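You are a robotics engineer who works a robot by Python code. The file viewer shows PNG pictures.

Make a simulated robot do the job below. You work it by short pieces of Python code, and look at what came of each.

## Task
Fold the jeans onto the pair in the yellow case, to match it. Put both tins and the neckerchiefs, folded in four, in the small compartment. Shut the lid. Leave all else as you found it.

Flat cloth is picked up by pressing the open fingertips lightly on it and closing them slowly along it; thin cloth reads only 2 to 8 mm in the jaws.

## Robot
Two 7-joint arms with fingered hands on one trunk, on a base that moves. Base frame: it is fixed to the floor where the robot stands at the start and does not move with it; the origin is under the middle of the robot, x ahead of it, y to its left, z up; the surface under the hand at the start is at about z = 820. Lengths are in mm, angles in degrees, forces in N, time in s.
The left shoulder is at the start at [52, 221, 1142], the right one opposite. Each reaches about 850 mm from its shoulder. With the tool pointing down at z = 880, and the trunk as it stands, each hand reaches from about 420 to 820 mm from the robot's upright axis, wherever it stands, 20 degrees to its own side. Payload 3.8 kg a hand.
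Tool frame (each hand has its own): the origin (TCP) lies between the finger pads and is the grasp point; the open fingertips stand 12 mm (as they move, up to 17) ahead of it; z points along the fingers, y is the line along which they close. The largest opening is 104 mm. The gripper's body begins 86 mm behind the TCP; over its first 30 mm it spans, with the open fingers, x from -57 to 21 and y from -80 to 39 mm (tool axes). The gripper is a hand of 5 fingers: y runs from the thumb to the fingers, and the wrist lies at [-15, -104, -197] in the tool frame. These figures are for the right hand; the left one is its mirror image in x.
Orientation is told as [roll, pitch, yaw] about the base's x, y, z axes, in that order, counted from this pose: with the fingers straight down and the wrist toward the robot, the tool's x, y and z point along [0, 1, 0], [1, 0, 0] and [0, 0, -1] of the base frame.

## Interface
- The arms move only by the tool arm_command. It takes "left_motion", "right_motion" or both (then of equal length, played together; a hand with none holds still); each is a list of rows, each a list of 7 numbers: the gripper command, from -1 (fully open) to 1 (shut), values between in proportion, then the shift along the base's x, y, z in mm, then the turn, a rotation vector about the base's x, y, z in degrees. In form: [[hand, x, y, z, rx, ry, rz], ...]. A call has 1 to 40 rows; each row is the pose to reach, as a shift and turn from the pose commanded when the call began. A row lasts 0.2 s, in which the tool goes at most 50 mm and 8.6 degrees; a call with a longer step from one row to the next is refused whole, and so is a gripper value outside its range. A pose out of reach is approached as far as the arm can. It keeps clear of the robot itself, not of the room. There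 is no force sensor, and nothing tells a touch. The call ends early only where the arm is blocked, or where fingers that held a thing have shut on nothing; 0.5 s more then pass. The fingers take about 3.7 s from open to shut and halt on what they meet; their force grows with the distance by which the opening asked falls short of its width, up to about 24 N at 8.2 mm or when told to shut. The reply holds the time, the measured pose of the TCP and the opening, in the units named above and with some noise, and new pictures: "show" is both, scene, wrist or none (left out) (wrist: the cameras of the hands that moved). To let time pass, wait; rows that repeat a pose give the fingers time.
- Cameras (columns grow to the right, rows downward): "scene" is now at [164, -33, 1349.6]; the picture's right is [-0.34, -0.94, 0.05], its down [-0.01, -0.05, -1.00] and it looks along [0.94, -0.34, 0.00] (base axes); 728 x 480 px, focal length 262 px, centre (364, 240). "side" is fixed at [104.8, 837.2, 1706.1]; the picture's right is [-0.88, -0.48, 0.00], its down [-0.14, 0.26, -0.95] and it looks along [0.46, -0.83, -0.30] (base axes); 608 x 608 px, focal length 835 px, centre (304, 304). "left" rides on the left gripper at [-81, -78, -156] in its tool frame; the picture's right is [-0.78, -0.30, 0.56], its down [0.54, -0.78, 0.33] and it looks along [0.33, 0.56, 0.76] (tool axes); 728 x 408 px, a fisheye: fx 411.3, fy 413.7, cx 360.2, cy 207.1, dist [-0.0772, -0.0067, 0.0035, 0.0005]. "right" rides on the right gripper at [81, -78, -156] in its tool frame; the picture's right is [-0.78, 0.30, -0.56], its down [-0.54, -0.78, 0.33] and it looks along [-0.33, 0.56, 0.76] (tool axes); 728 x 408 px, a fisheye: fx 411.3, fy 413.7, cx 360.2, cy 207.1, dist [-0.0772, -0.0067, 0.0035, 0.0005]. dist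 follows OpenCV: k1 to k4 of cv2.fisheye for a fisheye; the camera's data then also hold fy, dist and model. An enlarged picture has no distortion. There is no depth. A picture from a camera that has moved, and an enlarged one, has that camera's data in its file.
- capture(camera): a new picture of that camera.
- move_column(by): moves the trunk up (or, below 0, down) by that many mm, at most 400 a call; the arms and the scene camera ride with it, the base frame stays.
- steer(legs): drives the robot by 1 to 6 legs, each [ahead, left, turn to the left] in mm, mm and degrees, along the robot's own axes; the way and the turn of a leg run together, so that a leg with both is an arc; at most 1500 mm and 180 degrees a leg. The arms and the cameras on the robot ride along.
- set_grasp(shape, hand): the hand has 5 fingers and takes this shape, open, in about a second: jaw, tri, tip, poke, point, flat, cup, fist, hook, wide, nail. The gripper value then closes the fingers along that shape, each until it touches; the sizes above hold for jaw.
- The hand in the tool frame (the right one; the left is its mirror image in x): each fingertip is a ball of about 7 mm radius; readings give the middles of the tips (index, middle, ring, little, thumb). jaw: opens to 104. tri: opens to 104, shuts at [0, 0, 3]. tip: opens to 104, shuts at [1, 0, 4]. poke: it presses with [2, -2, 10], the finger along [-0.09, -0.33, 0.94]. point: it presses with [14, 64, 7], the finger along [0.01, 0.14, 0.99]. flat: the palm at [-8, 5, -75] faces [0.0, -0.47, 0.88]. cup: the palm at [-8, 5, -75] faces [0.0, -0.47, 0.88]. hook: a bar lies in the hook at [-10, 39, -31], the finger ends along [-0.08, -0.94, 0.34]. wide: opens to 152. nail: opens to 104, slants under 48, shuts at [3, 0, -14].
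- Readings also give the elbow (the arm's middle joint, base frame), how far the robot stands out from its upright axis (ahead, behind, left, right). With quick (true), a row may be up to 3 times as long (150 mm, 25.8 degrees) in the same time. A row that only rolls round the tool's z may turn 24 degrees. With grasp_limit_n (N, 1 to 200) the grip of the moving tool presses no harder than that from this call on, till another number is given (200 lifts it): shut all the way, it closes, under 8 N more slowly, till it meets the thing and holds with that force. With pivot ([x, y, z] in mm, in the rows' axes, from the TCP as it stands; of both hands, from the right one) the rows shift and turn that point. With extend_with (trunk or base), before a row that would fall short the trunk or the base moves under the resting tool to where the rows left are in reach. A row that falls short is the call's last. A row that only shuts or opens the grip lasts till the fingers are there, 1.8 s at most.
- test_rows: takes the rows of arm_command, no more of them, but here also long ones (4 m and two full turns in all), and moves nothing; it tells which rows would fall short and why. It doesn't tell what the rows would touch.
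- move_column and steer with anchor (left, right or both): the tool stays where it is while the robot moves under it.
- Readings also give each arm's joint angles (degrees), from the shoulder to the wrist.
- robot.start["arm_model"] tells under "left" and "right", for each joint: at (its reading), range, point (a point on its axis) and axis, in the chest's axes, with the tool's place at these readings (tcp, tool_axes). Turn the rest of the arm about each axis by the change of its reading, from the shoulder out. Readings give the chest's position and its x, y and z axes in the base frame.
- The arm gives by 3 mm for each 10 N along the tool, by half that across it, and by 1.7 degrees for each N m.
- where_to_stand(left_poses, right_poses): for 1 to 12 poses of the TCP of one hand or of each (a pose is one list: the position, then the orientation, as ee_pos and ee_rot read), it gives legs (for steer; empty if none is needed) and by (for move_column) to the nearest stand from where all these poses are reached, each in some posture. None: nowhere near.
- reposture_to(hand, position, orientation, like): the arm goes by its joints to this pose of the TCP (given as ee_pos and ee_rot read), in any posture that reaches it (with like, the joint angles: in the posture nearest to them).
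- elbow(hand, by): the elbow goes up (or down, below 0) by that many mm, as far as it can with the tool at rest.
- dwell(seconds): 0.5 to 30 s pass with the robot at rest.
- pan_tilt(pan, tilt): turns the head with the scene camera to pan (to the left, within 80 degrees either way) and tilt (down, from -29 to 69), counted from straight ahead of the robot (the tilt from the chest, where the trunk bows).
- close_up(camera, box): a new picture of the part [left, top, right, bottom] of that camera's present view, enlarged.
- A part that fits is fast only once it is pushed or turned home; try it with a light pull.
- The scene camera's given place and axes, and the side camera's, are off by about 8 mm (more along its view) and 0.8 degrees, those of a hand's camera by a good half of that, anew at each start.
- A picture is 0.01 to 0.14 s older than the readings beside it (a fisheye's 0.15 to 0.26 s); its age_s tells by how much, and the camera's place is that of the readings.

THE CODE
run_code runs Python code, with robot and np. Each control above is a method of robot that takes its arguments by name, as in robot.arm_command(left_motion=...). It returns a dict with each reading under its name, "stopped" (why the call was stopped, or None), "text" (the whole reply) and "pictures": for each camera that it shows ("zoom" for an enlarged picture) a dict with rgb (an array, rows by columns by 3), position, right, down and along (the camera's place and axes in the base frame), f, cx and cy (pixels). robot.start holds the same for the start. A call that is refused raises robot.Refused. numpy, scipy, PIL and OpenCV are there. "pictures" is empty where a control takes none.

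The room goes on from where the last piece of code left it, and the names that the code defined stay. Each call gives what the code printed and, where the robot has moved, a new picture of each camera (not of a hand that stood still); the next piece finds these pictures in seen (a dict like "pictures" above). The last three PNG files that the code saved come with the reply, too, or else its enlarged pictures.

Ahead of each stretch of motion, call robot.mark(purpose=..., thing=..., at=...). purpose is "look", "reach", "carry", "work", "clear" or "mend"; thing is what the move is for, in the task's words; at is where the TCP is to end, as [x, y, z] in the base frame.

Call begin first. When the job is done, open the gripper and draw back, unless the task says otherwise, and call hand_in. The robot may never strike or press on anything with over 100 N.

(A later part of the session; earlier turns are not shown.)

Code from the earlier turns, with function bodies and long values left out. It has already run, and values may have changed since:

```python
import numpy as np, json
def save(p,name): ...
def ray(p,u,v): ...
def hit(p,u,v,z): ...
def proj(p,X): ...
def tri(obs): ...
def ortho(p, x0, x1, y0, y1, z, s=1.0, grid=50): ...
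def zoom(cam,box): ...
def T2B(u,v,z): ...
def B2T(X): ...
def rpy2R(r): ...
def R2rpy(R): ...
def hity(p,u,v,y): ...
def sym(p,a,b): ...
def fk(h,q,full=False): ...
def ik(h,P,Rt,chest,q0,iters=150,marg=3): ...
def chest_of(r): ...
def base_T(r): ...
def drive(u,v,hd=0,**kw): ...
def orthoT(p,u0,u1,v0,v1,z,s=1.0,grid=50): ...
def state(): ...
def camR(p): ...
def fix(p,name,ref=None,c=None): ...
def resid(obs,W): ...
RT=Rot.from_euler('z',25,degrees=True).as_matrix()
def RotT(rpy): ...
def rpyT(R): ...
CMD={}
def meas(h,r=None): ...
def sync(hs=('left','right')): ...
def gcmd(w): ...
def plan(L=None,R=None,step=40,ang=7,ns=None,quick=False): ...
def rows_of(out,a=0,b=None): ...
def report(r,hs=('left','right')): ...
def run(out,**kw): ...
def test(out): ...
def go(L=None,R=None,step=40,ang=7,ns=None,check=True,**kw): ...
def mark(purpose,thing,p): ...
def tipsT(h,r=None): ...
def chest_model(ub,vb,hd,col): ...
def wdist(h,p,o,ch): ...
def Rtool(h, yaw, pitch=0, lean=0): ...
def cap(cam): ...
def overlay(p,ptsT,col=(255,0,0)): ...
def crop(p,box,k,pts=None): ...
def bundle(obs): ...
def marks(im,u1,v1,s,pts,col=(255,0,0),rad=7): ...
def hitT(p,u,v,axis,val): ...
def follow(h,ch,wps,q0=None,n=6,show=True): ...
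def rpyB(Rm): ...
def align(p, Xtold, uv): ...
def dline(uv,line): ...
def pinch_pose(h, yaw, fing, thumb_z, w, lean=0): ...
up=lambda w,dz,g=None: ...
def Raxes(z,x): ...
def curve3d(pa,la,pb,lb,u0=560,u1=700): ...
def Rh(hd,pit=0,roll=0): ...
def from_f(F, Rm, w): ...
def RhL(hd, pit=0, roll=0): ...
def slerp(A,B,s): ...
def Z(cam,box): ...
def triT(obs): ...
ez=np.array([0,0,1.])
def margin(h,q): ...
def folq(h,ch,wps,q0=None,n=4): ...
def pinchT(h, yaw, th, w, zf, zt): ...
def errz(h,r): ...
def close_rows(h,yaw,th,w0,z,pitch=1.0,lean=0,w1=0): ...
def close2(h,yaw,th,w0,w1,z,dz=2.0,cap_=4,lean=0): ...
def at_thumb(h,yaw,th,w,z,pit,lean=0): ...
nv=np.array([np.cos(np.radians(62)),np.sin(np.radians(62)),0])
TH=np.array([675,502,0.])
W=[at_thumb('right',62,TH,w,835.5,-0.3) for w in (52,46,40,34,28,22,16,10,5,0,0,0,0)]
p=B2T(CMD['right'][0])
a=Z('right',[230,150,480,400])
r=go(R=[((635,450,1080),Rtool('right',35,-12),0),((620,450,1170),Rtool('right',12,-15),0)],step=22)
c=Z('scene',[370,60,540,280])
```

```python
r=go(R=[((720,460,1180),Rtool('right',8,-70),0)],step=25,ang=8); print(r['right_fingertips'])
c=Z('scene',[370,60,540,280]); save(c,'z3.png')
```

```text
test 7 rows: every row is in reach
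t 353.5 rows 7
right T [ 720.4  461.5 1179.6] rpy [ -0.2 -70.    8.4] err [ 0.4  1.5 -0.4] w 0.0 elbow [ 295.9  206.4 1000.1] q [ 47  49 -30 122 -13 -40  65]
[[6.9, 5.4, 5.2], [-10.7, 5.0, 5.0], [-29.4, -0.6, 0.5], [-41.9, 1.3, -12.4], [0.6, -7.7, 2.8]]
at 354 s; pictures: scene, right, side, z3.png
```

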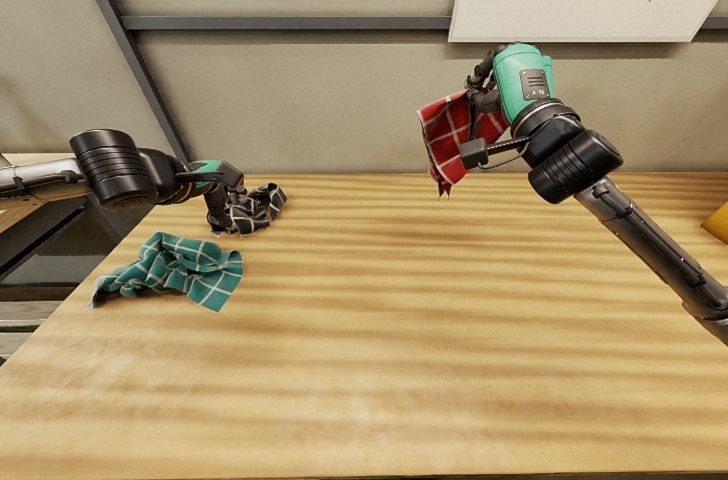

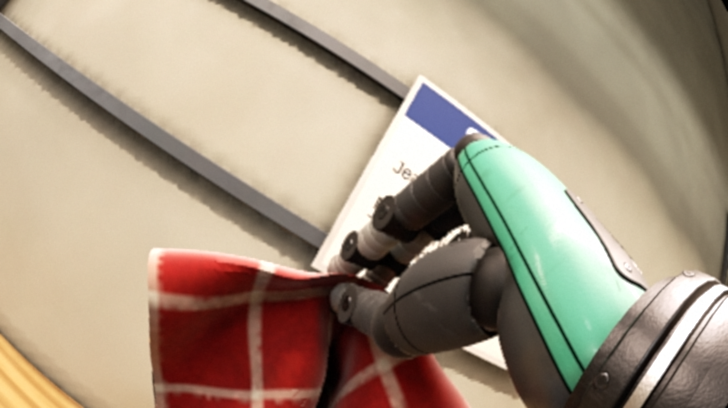

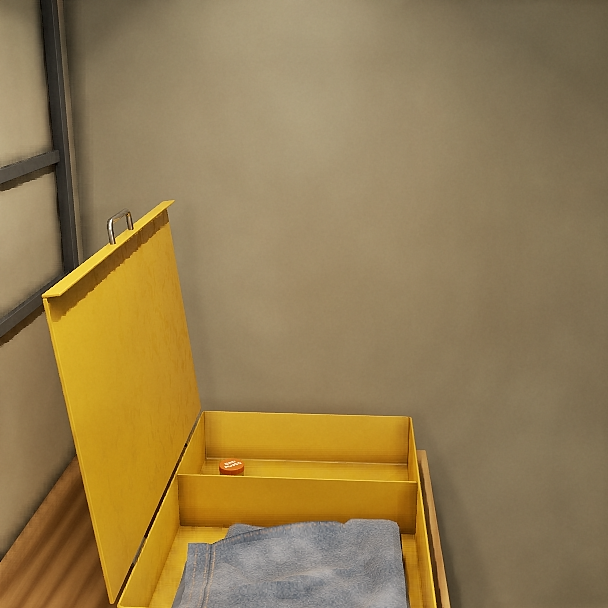

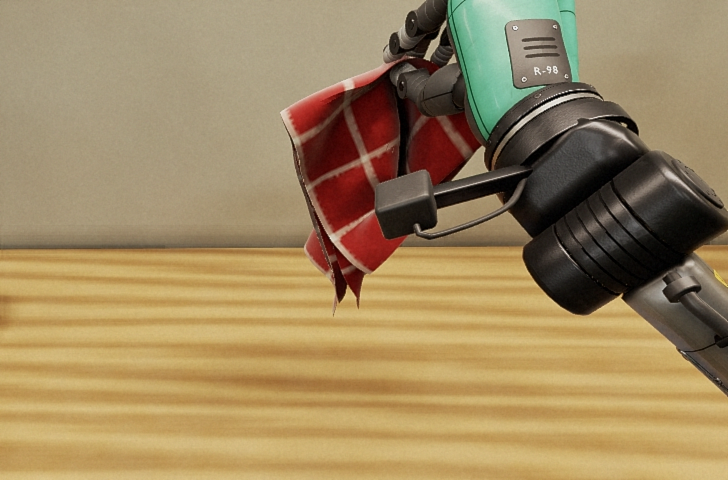

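```python
r=state()
for ub,vb in [(30,-400),(30,-480),(60,-440),(0,-440),(60,-360)]:
    ch=chest_model(ub,vb,0,0); print(ub,vb)
    q0=[81,51,-34,117,62,-94,36]
    follow('right',ch,[((ub+520,vb-190,1190),Rtool('right',10,-15)),((450,-815,1180),Rtool('right',3,-8)),((440,-815,1020),Rtool('right',0,0)),((600,-815,850),Rtool('right',0,8))],q0=q0)
```

```text
30 -400
   (550, -590, 1190) e0 [ 85  49 -35 115  61 -97  37] elbow [ 286. -831. 1119.]
   (450, -815, 1180) e0 [ 63 107 -22 114 104 -72  15] elbow [  35. -903. 1209.]
   (440, -815, 1020) e0 [ 60 115 -47 126  95 -52  21] elbow [  13. -895. 1222.]
   (600, -815, 850) e0 [ 54  65 -45  86  66 -64  15] elbow [ 198. -877. 1058.]
30 -480
   (550, -670, 1190) e0 [ 85  49 -35 115  61 -97  37] elbow [ 286. -911. 1119.]
   (450, -815, 1180) e0 [ 63  86 -10 123  88 -90  31] elbow [ 119. -992. 1151.]
   (440, -815, 1020) e0 [ 54 108 -35 135  85 -59  39] elbow [  44. -984. 1212.]
   (600, -815, 850) e0 [ 51  58 -41  94  55 -71  25] elbow [ 214. -938. 1029.]
60 -440
   (580, -630, 1190) e0 [ 85  49 -35 115  61 -97  37] elbow [ 316. -871. 1119.]
   (450, -815, 1180) e0 [ 69 111 -24 123 105 -72  21] elbow [  45. -938. 1211.]
   (440, -815, 1020) e0 [ 65 119 -49 136  92 -53  28] elbow [  21. -928. 1225.]
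   (600, -815, 850) e0 [ 53  70 -49  98  64 -63  25] elbow [ 210. -928. 1071.]
0 -440
   (520, -630, 1190) e0 [ 85  49 -35 115  61 -97  37] elbow [ 256. -871. 1119.]
   (450, -815, 1180) e0 [ 64  84 -14 114  85 -89  23] elbow [ 100. -951. 1145.]
   (440, -815, 1020) e0 [ 51 106 -34 125  87 -58  31] elbow [  28. -947. 1204.]
   (600, -815, 850) e0 [ 54  54 -39  82  56 -70  15] elbow [ 201. -886. 1028.]
60 -360
   (580, -550, 1190) e0 [ 85  49 -35 115  61 -97  37] elbow [ 316. -791. 1119.]
   (450, -815, 1180) e0 [ 71 115 -33 112 111 -69   5] elbow [  25. -852. 1215.]
   (440, -815, 1020) e0 [ 68 121 -56 124 101 -51   9] elbow [   6. -843. 1223.]
   (600, -815, 850) e0 [ 57  75 -53  88  75 -57  12] elbow [ 197. -857. 1090.]
at 354 s; pictures: none, as the robot has not moved
```

```python
mark('carry','red neckerchief',(480,-815,1190))
r=go(R=[((620,400,1195),Rtool('right',5,-8),0)],step=25,ang=8)
drive(0,-440,0); sync()
r=state(); print(r['right_fingertips']); report(r)
```

```text
test 8 rows: every row is in reach
t 356.4 rows 8
right T [ 620.1  401.6 1194.6] rpy [ 0.2 -7.8  5.1] err [ 0.1  1.6 -0.4] w 0.0 elbow [ 350.7  202.9 1131.9] q [  88   50  -34  108   64 -103   34]
base T [  -4.8 -425.5   -0.3] stopped None
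[[8.6, 5.4, 5.1], [-10.7, 5.0, 5.0], [-29.4, -0.6, 0.5], [-41.9, 1.3, -12.4], [0.6, -7.7, 2.8]]
left T [ 545.2 -189.   986.4] rpy [ -0.3 -14.8   0. ] err [0. 0. 0.] w 49.0 elbow [ 162.9   58.5 1185.1] q [ 125   71 -118  124   48  -55   68]
right T [ 517.5 -667.5 1195.2] rpy [ 0.2 -7.9  4.9] err [0. 0. 0.] w 0.0 elbow [ 247.5 -864.8 1131.9] q [  88   50  -34  108   64 -103   34]
at 363 s; pictures: scene, right, left, side
```

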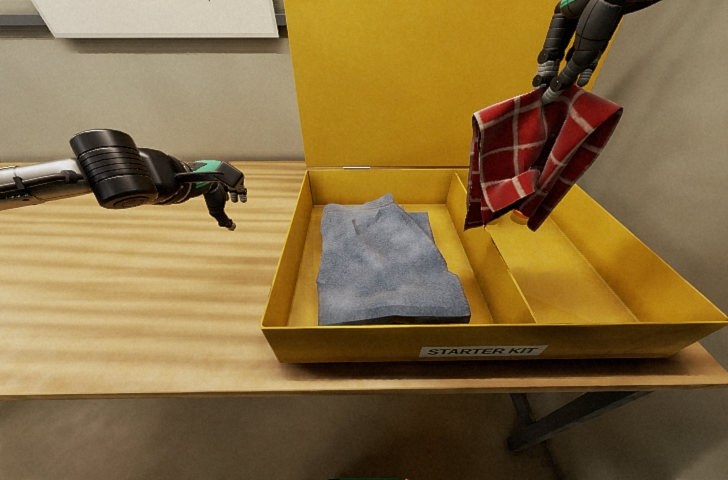

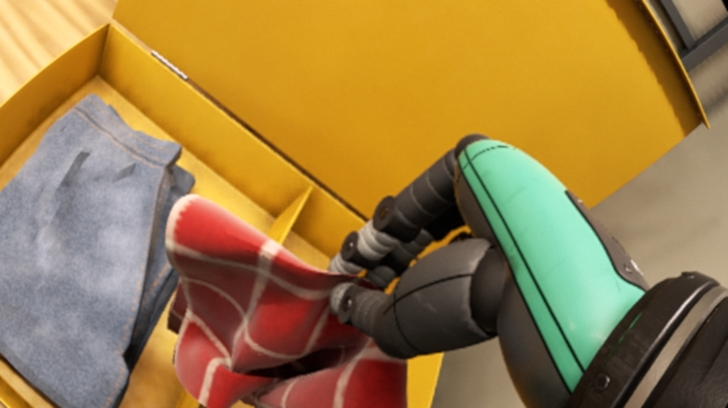

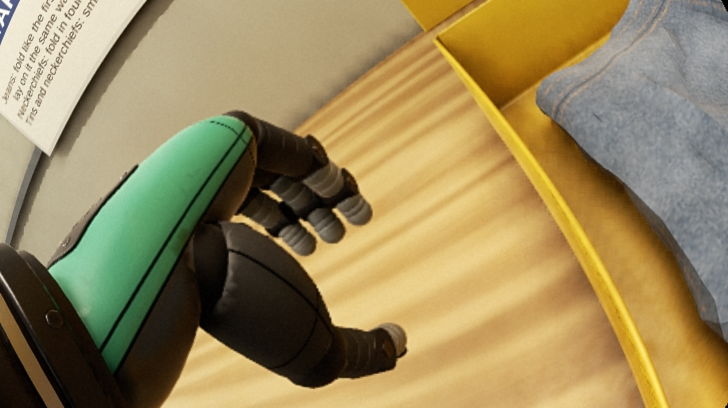

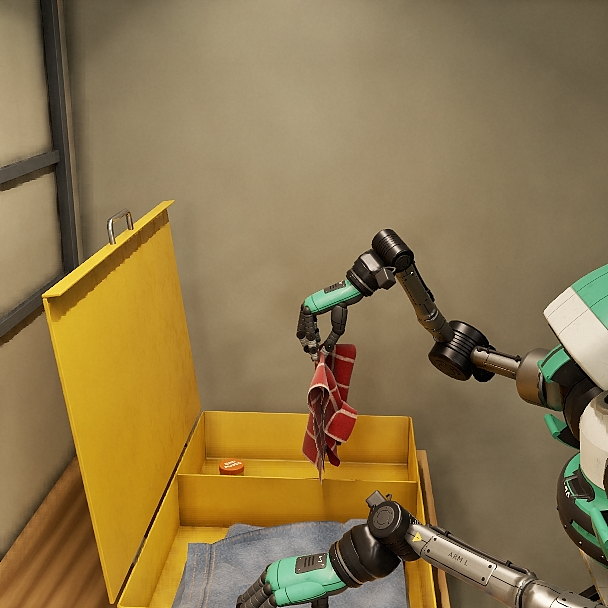

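```python
c=Z('scene',[450,70,640,250]); save(c,'z3.png')
d_=Z('side',[270,320,400,490]); save(d_,'z2.png')
ps=cap('scene'); save(orthoT(ps,280,850,-1020,-250,943,0.9,50),'o.png')
```

```text
at 365 s; pictures: z3.png, z2.png, o.png
```

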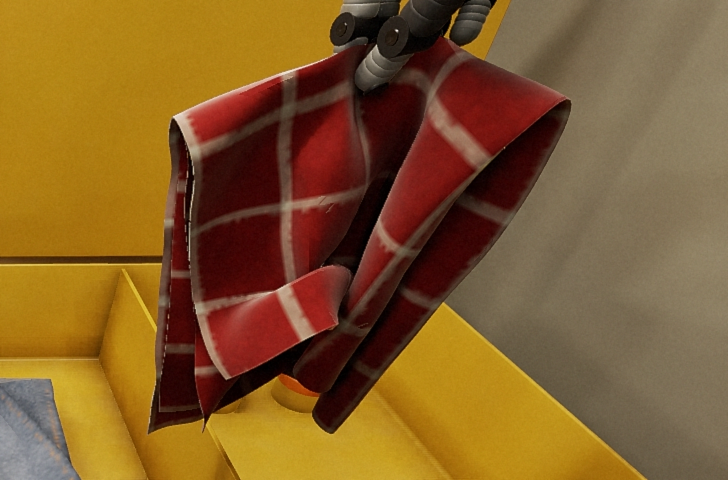

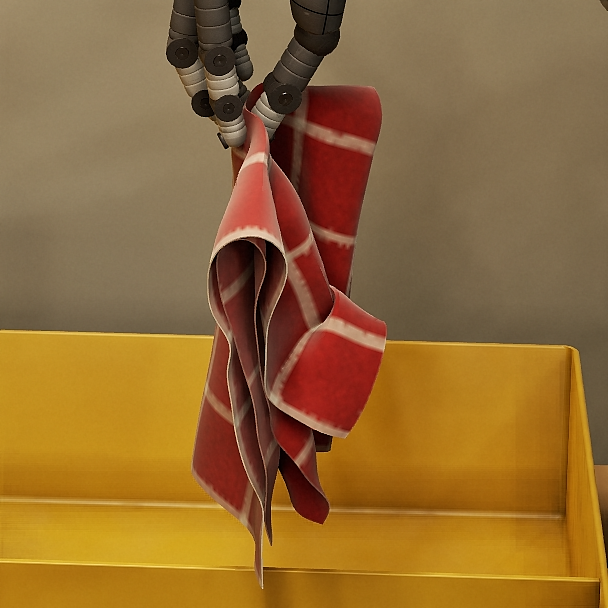

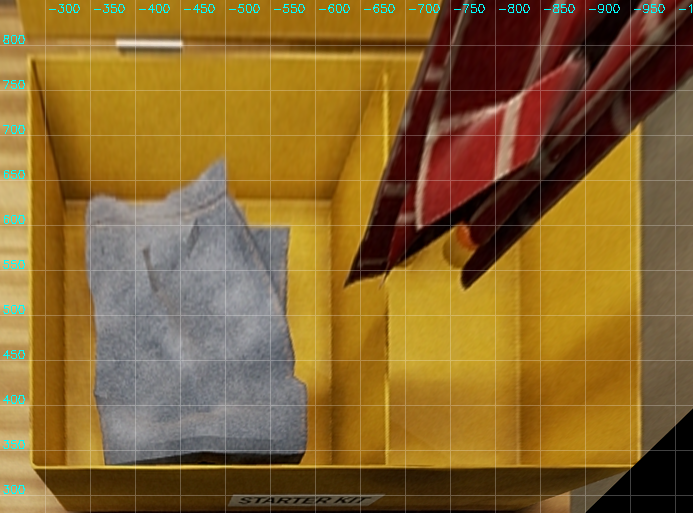

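```python
W=[((445,-815,1175),Rtool('right',10,-6),0),((420,-825,1055),Rtool('right',12,-2),0),((445,-825,1008),Rtool('right',12,0),0),((515,-822,940),Rtool('right',10,5),0),((580,-820,888),Rtool('right',6,10),0),((612,-820,862),Rtool('right',4,14),0)]
mark('carry','red neckerchief',W[-1][0])
r=go(R=W,step=[32,30,20,20,20,15])
c=Z('scene',[440,130,680,340]); save(c,'z3.png')
```

```text
test 27 rows: every row is in reach
t 371.3 rows 27
right T [ 612.  -820.   862.4] rpy [ 0.  14.   3.9] err [0.  0.  0.4] w 0.0 elbow [ 232.  -858.4 1050. ] q [ 66  49 -46  67  62 -74   4]
at 371 s; pictures: scene, right, side, z3.png
```

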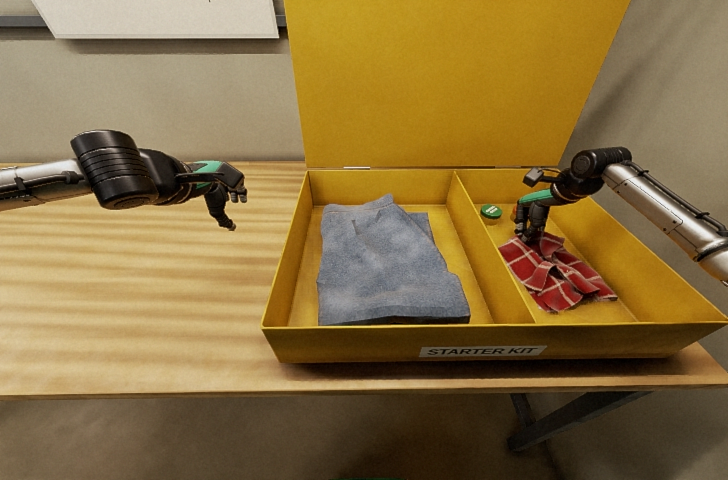

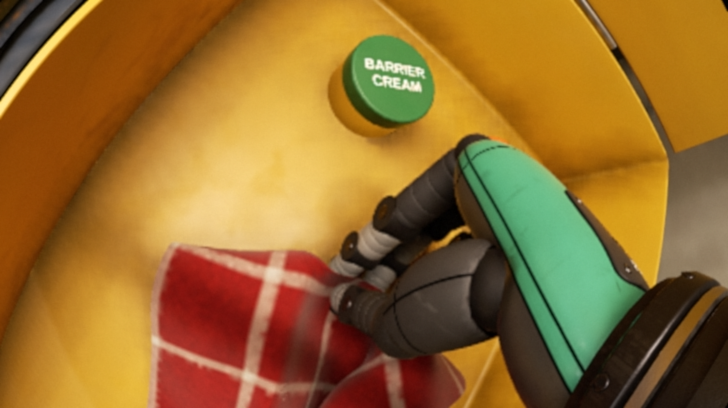

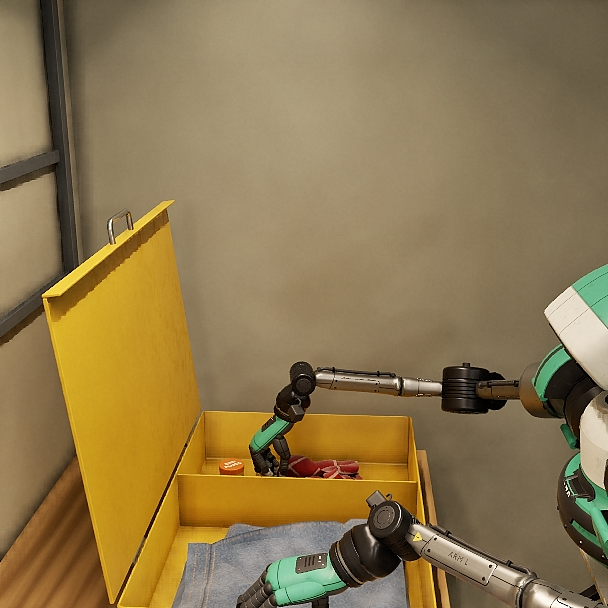

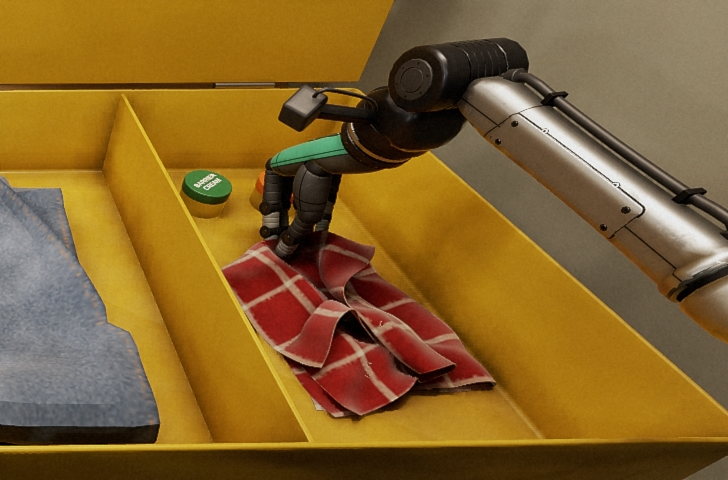

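```python
W=[((616,-820,860),None,22),((628,-820,905),Rtool('right',4,10),30),((520,-850,1010),Rtool('right',0,5),50)]
mark('clear','red neckerchief',W[-1][0])
r=go(R=W,step=30,ns=[4,2,None])
c=Z('scene',[470,200,640,330]); save(c,'z3.png')
pr=cap('right'); save(orthoT(pr,350,700,-980,-660,845,2,50),'o.png')
```

```text
test 12 rows: every row is in reach
t 374.8 rows 12
right T [ 518.8 -850.7 1010.4] rpy [-0.1  5.1  0.2] err [-1.2 -0.7  0.4] w 49.3 elbow [ 127.  -932.1 1113.1] q [ 61  77 -36 100  76 -78  17]
at 375 s; pictures: scene, right, side, z3.png, o.png
```

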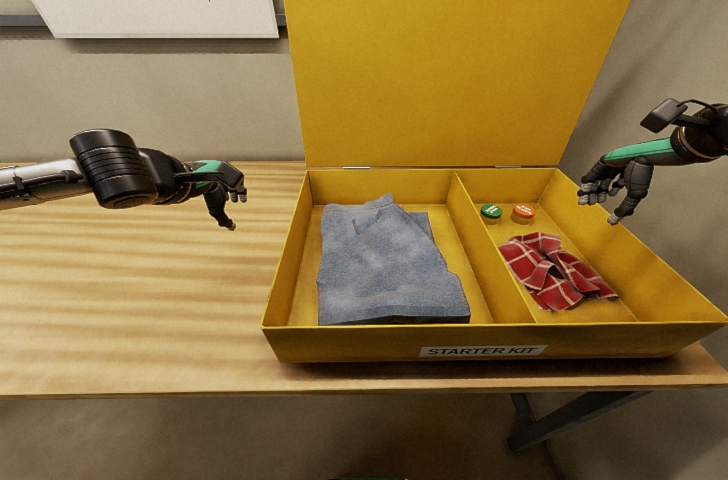

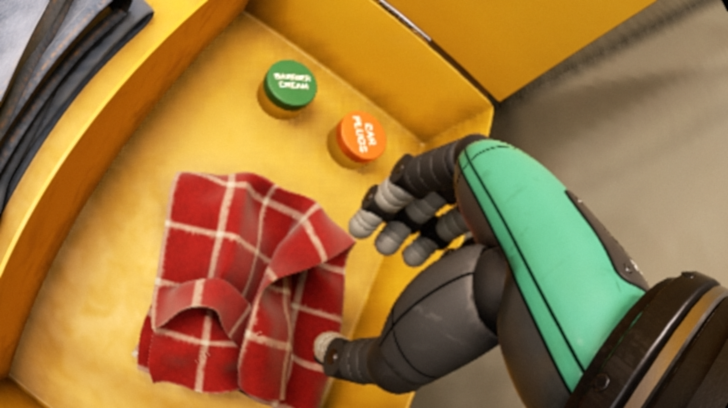

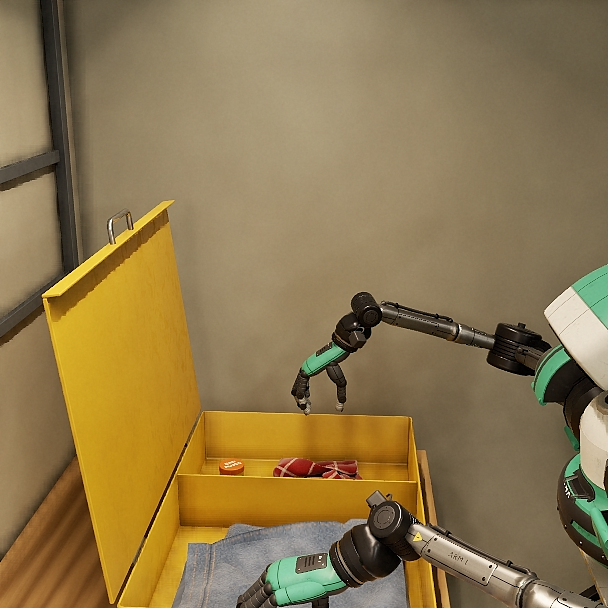

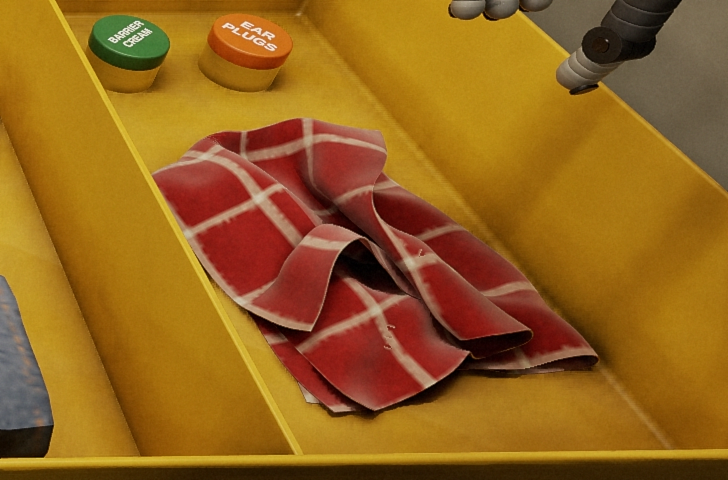

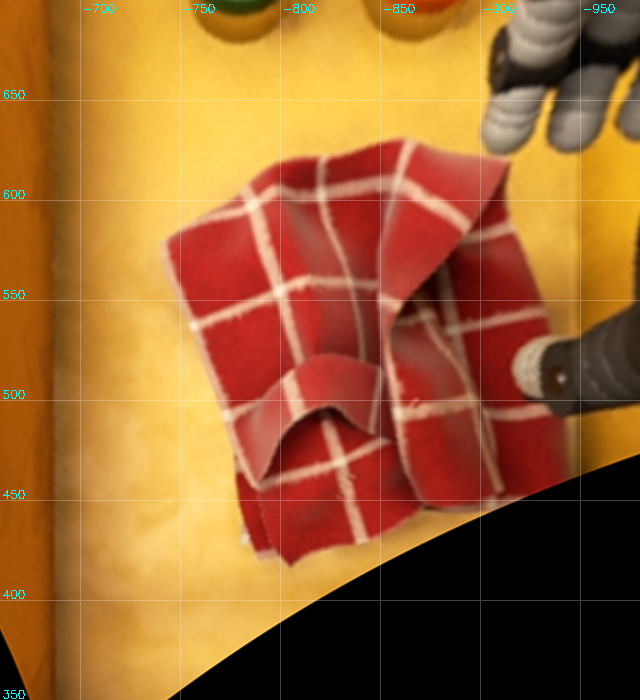

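```python
a=Z('right',[120,160,370,408]); save(a,'z1.png')
c=Z('scene',[500,235,600,315]); save(c,'z3.png')
d_=Z('side',[265,420,375,500]); save(d_,'z2.png')
```

```text
at 375 s; pictures: z1.png, z3.png, z2.png
```

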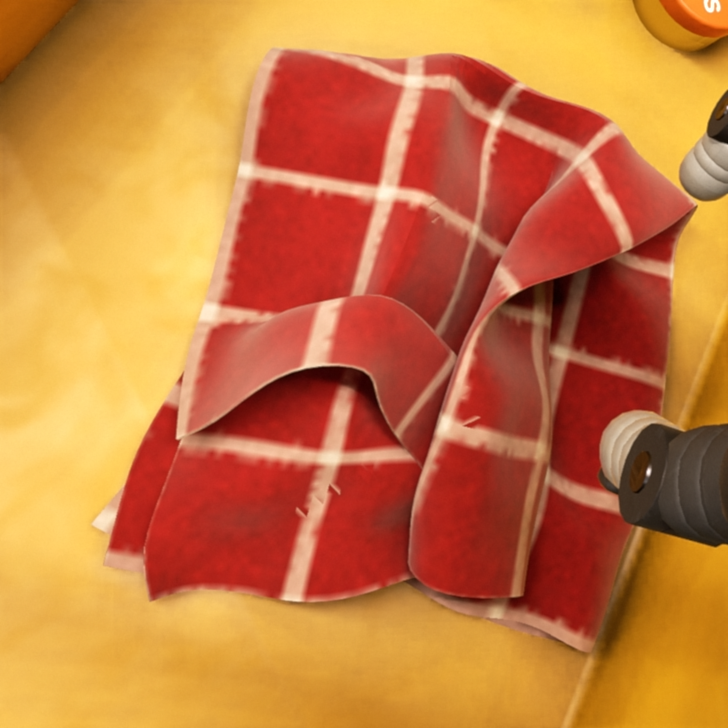

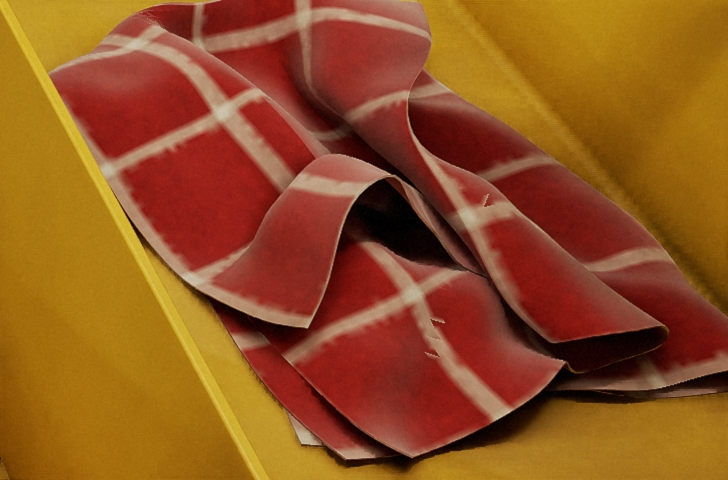

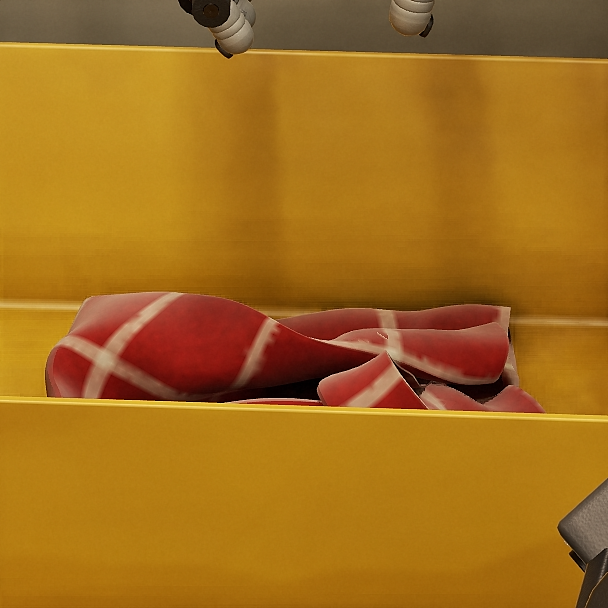

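```python
for nm,u1,u2 in [('M',(522,595),(666,330)),('ridgeL',(412,572),(555,345)),('D',(180,437),(310,326)),('arch',(325,367),(358,195)),('A',(150,600),(413,457)),('C',(93,526),(302,445)),('l1 ridge',(447,428),(467,215)),('crestO',(275,50),(50,75)),('innerl1',(327,457),(415,293)),('l3 top',(383,195),(222,112)),('l2 top',(207,313),(192,280))]:
    print(nm,triT([(a,*u1),(c,*u2)]))
print(B2T(hit(a,590,650,836)),B2T(a['position']))
```

```text
M (array([ 455.3, -910.1,  850.5]), array([0.2, 0.2]))
ridgeL (array([ 449.4, -870.2,  850.3]), array([1.2, 1.2]))
D (array([ 456.4, -787.6,  854.2]), array([0.9, 0.9]))
arch (array([ 489. , -808.8,  881.8]), array([0.3, 0.3]))
A (array([ 415.1, -806.5,  840. ]), array([0.7, 0.7]))
C (array([ 426.3, -781.8,  829.3]), array([0.3, 0.3]))
l1 ridge (array([ 490.6, -854. ,  868.8]), array([0.5, 0.5]))
crestO (array([ 572.8, -743.8,  858.2]), array([1.2, 1.2]))
innerl1 (array([ 467.8, -827.9,  856.6]), array([0.9, 0.9]))
l3 top (array([ 548.3, -798.6,  861.2]), array([0.2, 0.2]))
l2 top (array([ 492.8, -773.9,  832.1]), array([0.5, 0.5]))
[ 447.7 -950.5  836. ] [ 456.4 -770.2 1172.9]
at 375 s; pictures: none, as the robot has not moved
```

```python
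ch=chest_of(state())
for yaw in (95,85,70):
    print(yaw); follow('right',ch,[((490,-845,950),Rtool('right',yaw*.7)),((466,-838,856),Rtool('right',yaw)),((466,-856,856),Rtool('right',yaw))])
Rm=RT.T@Rtool('right',90)
print(Rm@np.array([81,-78,-156]),Rm@np.array([-15,-104,-197]))
```

```text
95
   (490, -845, 950) e0 [ 55  73 -34  81 109 -85 -63] elbow [ 139. -925. 1090.]
   (466, -838, 856) e0 [ 52  64 -39  72 107 -95 -94] elbow [ 163. -906. 1056.]
   (466, -856, 856) e0 [ 53  64 -39  68 107 -97 -97] elbow [ 165. -905. 1057.]
85
   (490, -845, 950) e0 [ 52  76 -34  85 110 -79 -57] elbow [ 124. -930. 1098.]
   (466, -838, 856) e0 [ 48  69 -38  77 110 -87 -86] elbow [ 144. -916. 1063.]
   (466, -856, 856) e0 [ 49  68 -38  73 110 -89 -89] elbow [ 146. -915. 1064.]
70
   (490, -845, 950) e0 [ 49  81 -35  91 110 -70 -47] elbow [ 105. -937. 1114.]
   (466, -838, 856) e0 [ 43  76 -39  84 114 -73 -74] elbow [ 117. -929. 1083.]
   (466, -856, 856) e0 [ 43  76 -38  81 115 -75 -76] elbow [ 118. -929. 1083.]
[-81. -78. 156.] [  15. -104.  197.]
at 375 s; pictures: none, as the robot has not moved
```

```python
Rm=Rtool('right',95)
mark('mend','red neckerchief',(466,-836,856))
r=go(R=[((480,-840,960),Rtool('right',65),28),((466,-836,897),Rm,18)],step=30,ang=8.4)
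a=Z('right',[200,150,480,408]); save(a,'z1.png')
c=Z('scene',[500,215,620,315]); save(overlay(c,tipsT('right'),(0,255,0)),'z3.png')
pr=cap('right'); save(marks(orthoT(pr,400,600,-960,-740,853,3,25),600,-740,3,tipsT('right')),'o.png')
```

```text
test 12 rows: every row is in reach
t 378.3 rows 12
right T [ 466.1 -836.6  896.2] rpy [-0.1 -0.1 95.1] err [ 0.1 -0.6 -0.8] w 19.5 elbow [ 162.7 -910.1 1067.1] q [ 56  66 -38  74 109 -98 -90]
at 378 s; pictures: scene, right, side, z1.png, z3.png, o.png
```

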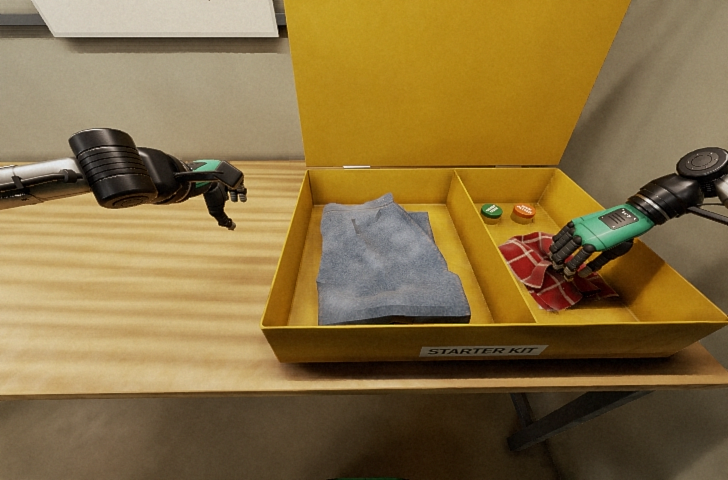

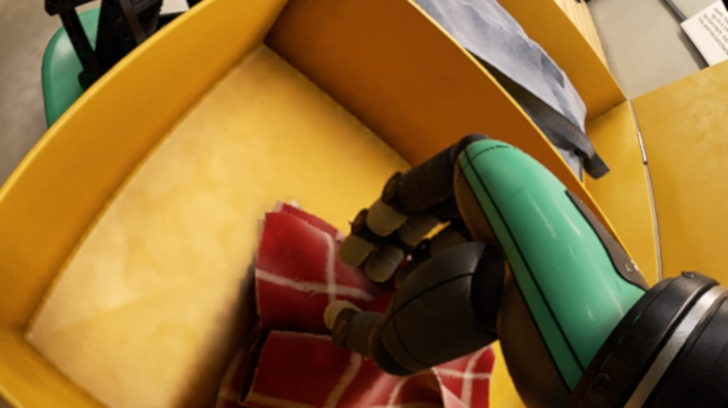

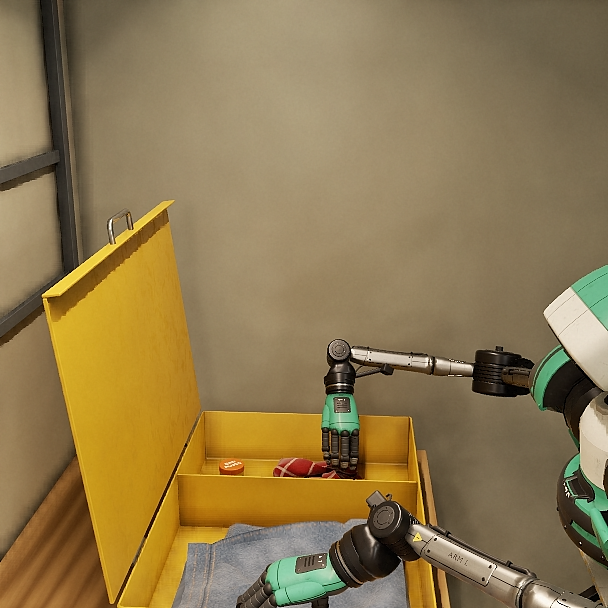

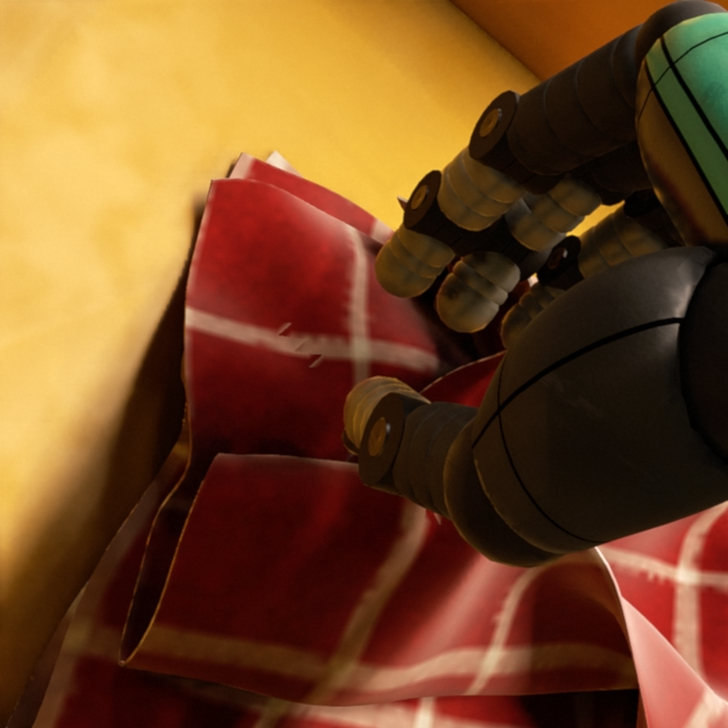

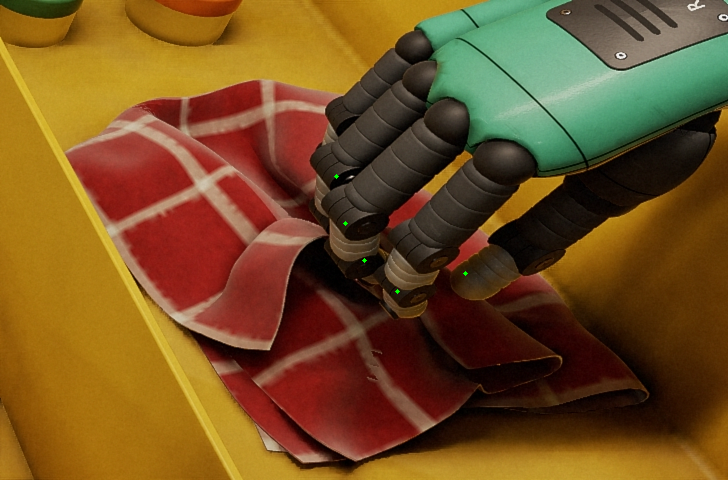

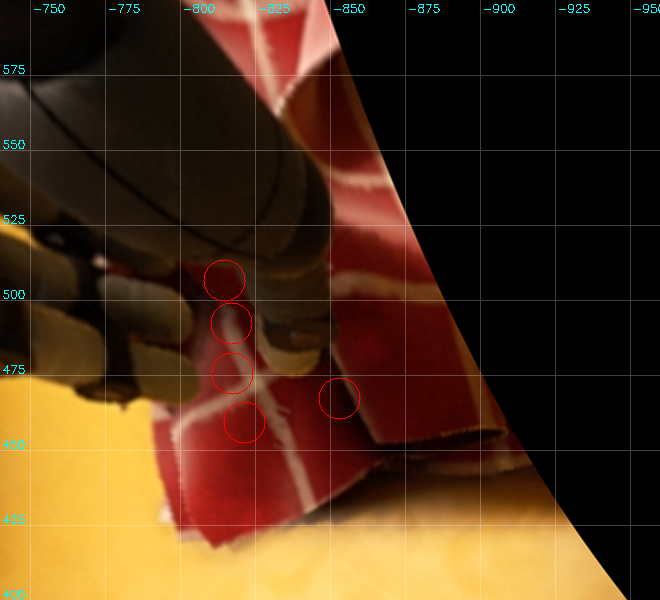

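```python
W=[((464,-824,875),Rm,18),((464,-825,852),Rm,18)]
for w in np.linspace(18,100,13)[1:]:
    f=-825+16+(w-18)/82*12     # fingers' V
    W.append(((465,f-(w+14)/2,852),Rm,w))
r=go(R=W,ns=[2,3]+[1]*12,check=False); print(tipsT('right').round())
c=Z('scene',[500,215,630,320]); save(c,'z3.png')
```

```text
t 382.7 rows 17
right T [ 464.7 -853.6  852.1] rpy [-0.1 -0.1 95.1] err [-0.3  0.4  0.1] w 94.2 elbow [ 163.5 -905.8 1055. ] q [ 52  64 -39  69 107 -96 -97]
[[ 453. -797.  850.]
 [ 470. -795.  848.]
 [ 488. -793.  852.]
 [ 502. -795.  870.]
 [ 469. -911.  850.]]
at 383 s; pictures: scene, right, side, z3.png
```

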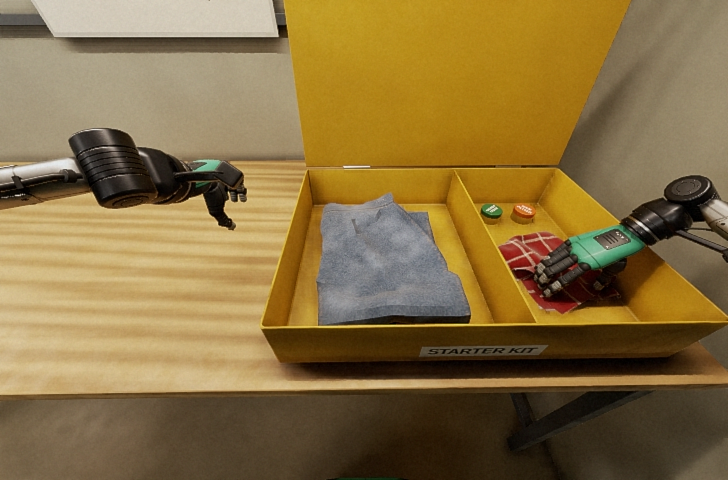

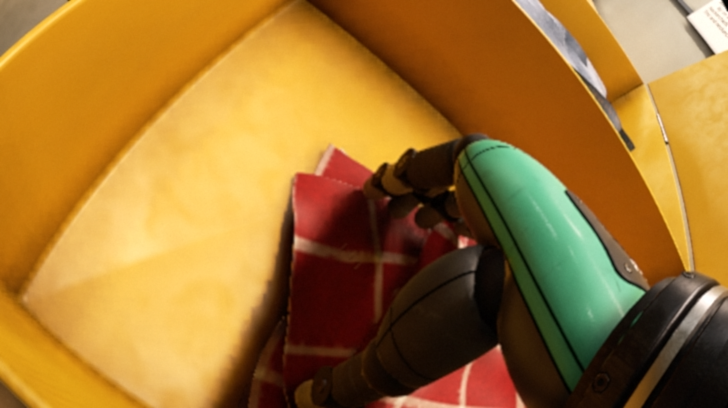

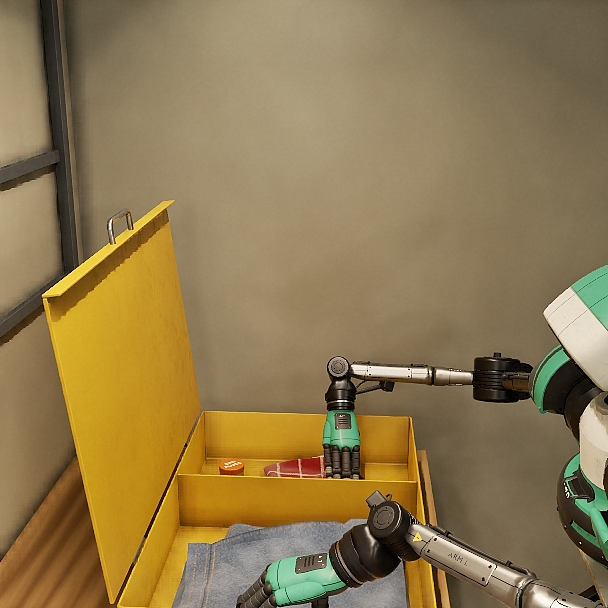

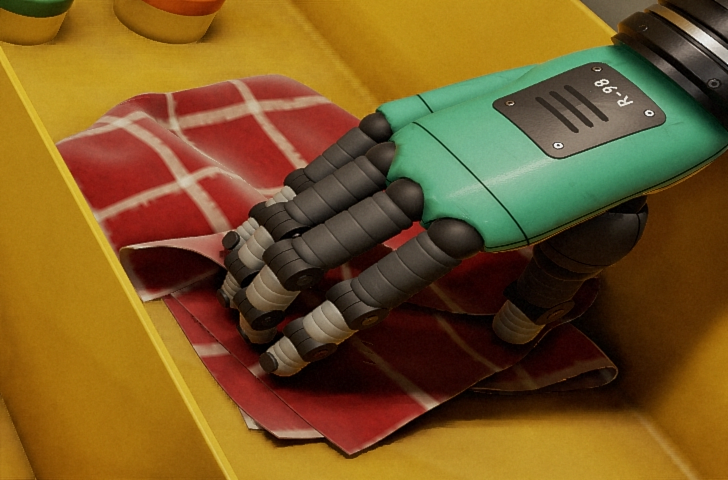

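```python
r=go(R=[((462,-853,905),Rm,92),((470,-860,985),Rtool('right',45),60),((500,-850,990),Rtool('right',10),45)],step=30,ang=8.4)
a=Z('right',[100,140,400,408]); save(a,'z1.png')
c=Z('scene',[495,220,630,320]); save(c,'z3.png')
pr=cap('right'); save(orthoT(pr,380,680,-970,-690,848,2.2,50),'o.png')
```

```text
test 13 rows: every row is in reach
t 385.7 rows 13
right T [ 499.7 -850.2  990.1] rpy [ 0.1 -0.2  9.9] err [-0.3 -0.2  0.1] w 45.9 elbow [  76.7 -942.7 1146.1] q [ 49  90 -33 106  88 -60   6]
at 386 s; pictures: scene, right, side, z1.png, z3.png, o.png
```

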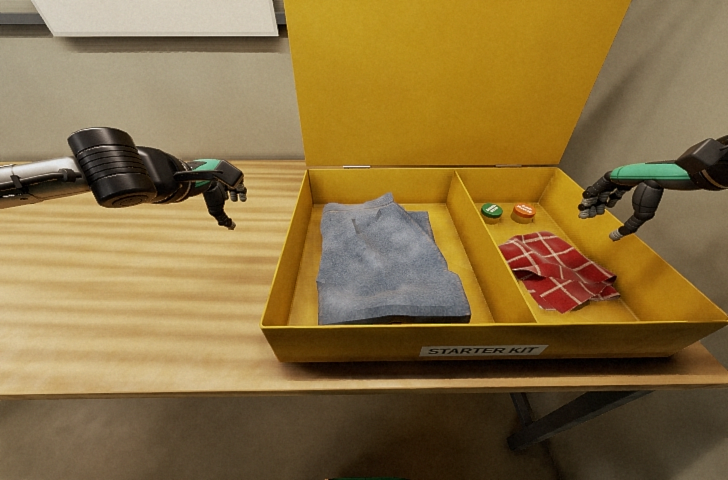

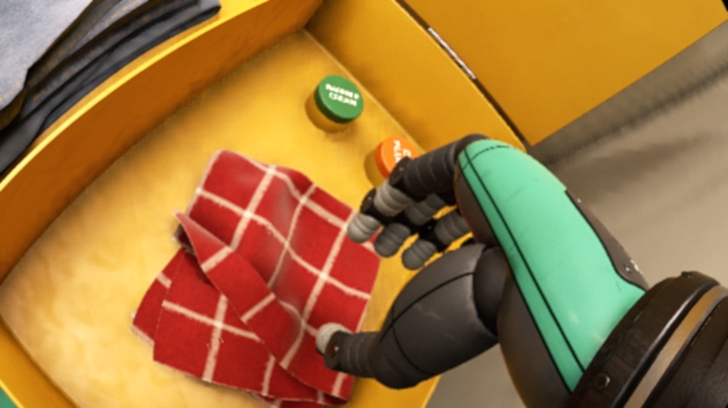

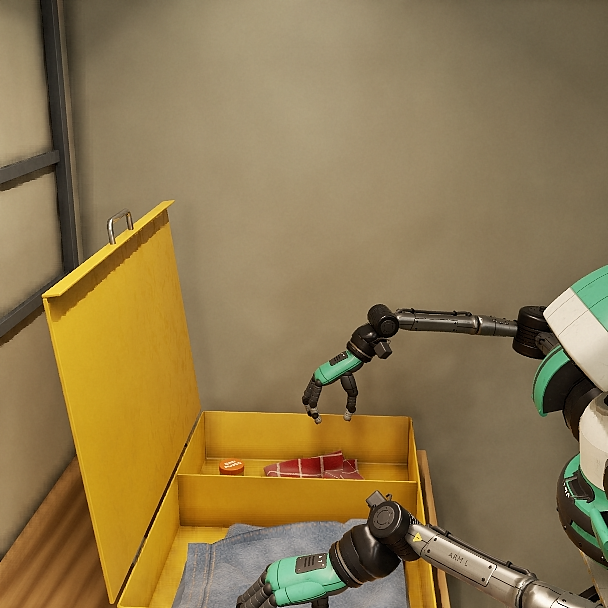

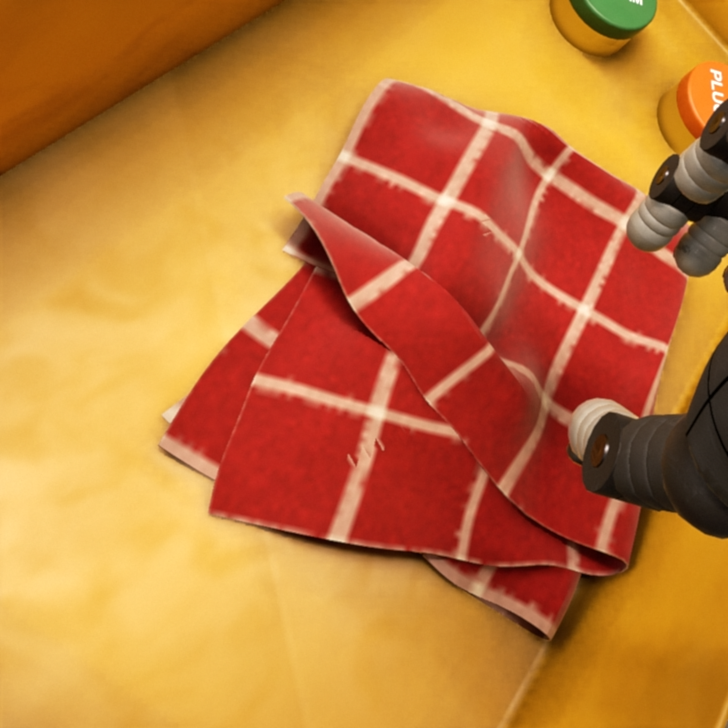

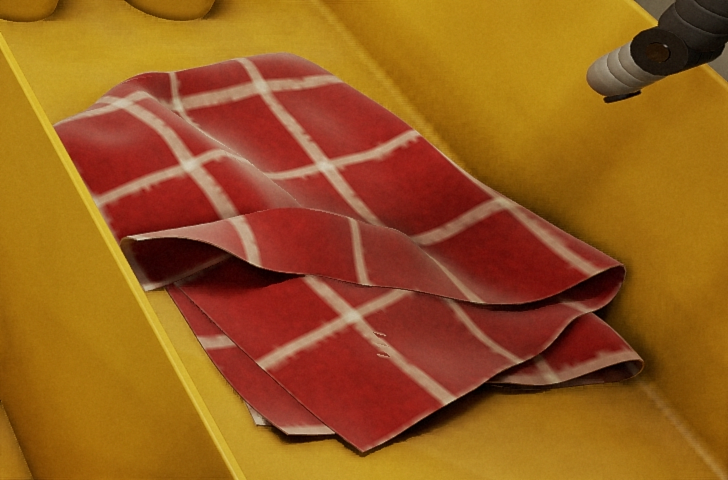

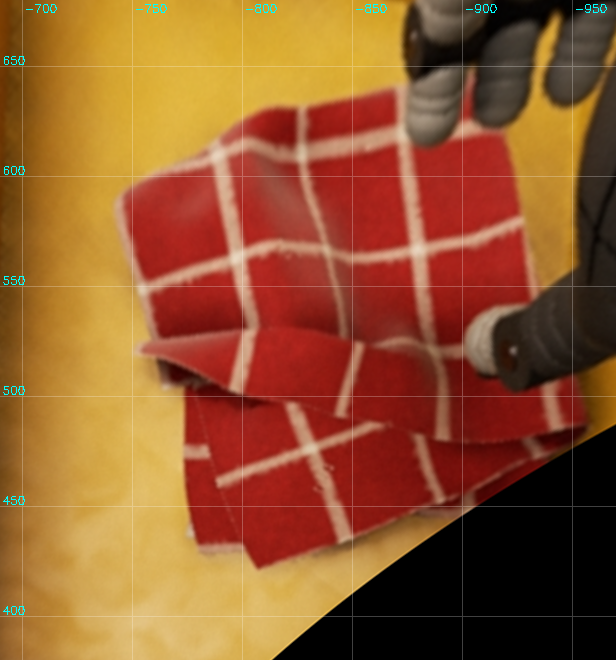

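```python
for nm,u1,u2 in [('D',(291,198),(122,240)),('edge l1',(351,306),(250,263)),('back l1',(412,265),(236,219)),('foot',(285,250),(145,290)),('edge l2',(429,402),(365,287)),('back l2',(490,347),(352,219)),('A',(211,514),(362,453)),('B',(160,446),(283,433)),('M',(626,570),(626,270)),('M2',(550,638),(643,368))]:
    print(nm,triT([(a,*u1),(c,*u2)]))
```

```text
D (array([ 516.6, -754.9,  846.5]), array([4.5, 4.5]))
edge l1 (array([ 496.2, -799.8,  853.4]), array([4.1, 4.1]))
back l1 (array([ 524.1, -807.6,  851.9]), array([4.9, 4.9]))
foot (array([ 504.4, -766.7,  826.9]), array([5.7, 5.7]))
edge l2 (array([ 487.3, -848.4,  846.8]), array([4.2, 4.2]))
back l2 (array([ 515.9, -852.8,  859.1]), array([4., 4.]))
A (array([ 416.8, -813.3,  830.9]), array([5.9, 5.9]))
B (array([ 424.8, -784.7,  833.4]), array([5.7, 5.7]))
M (array([ 480.6, -952.1,  861.2]), array([1., 1.]))
M2 (array([ 446.7, -946.9,  839.7]), array([2.7, 2.7]))
at 386 s; pictures: none, as the robot has not moved
```

```python
Rm=Rtool('right',5,-3)
mark('mend','red neckerchief',(505,-775,858))
r=go(R=[((508,-778,915),Rm,54),((508,-775,860),Rm,54)],step=[30,18])
a=Z('right',[200,150,480,408]); save(a,'z1.png')
```

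```text
test 8 rows: every row is in reach
t 387.7 rows 8
right T [ 507.2 -775.5  859.3] rpy [-0.2 -3.   5.2] err [-0.8 -0.5 -0.7] w 53.3 elbow [  98.2 -936.5 1098. ] q [ 38  81 -42 114  57 -48  34]
at 388 s; pictures: scene, right, side, z1.png
```

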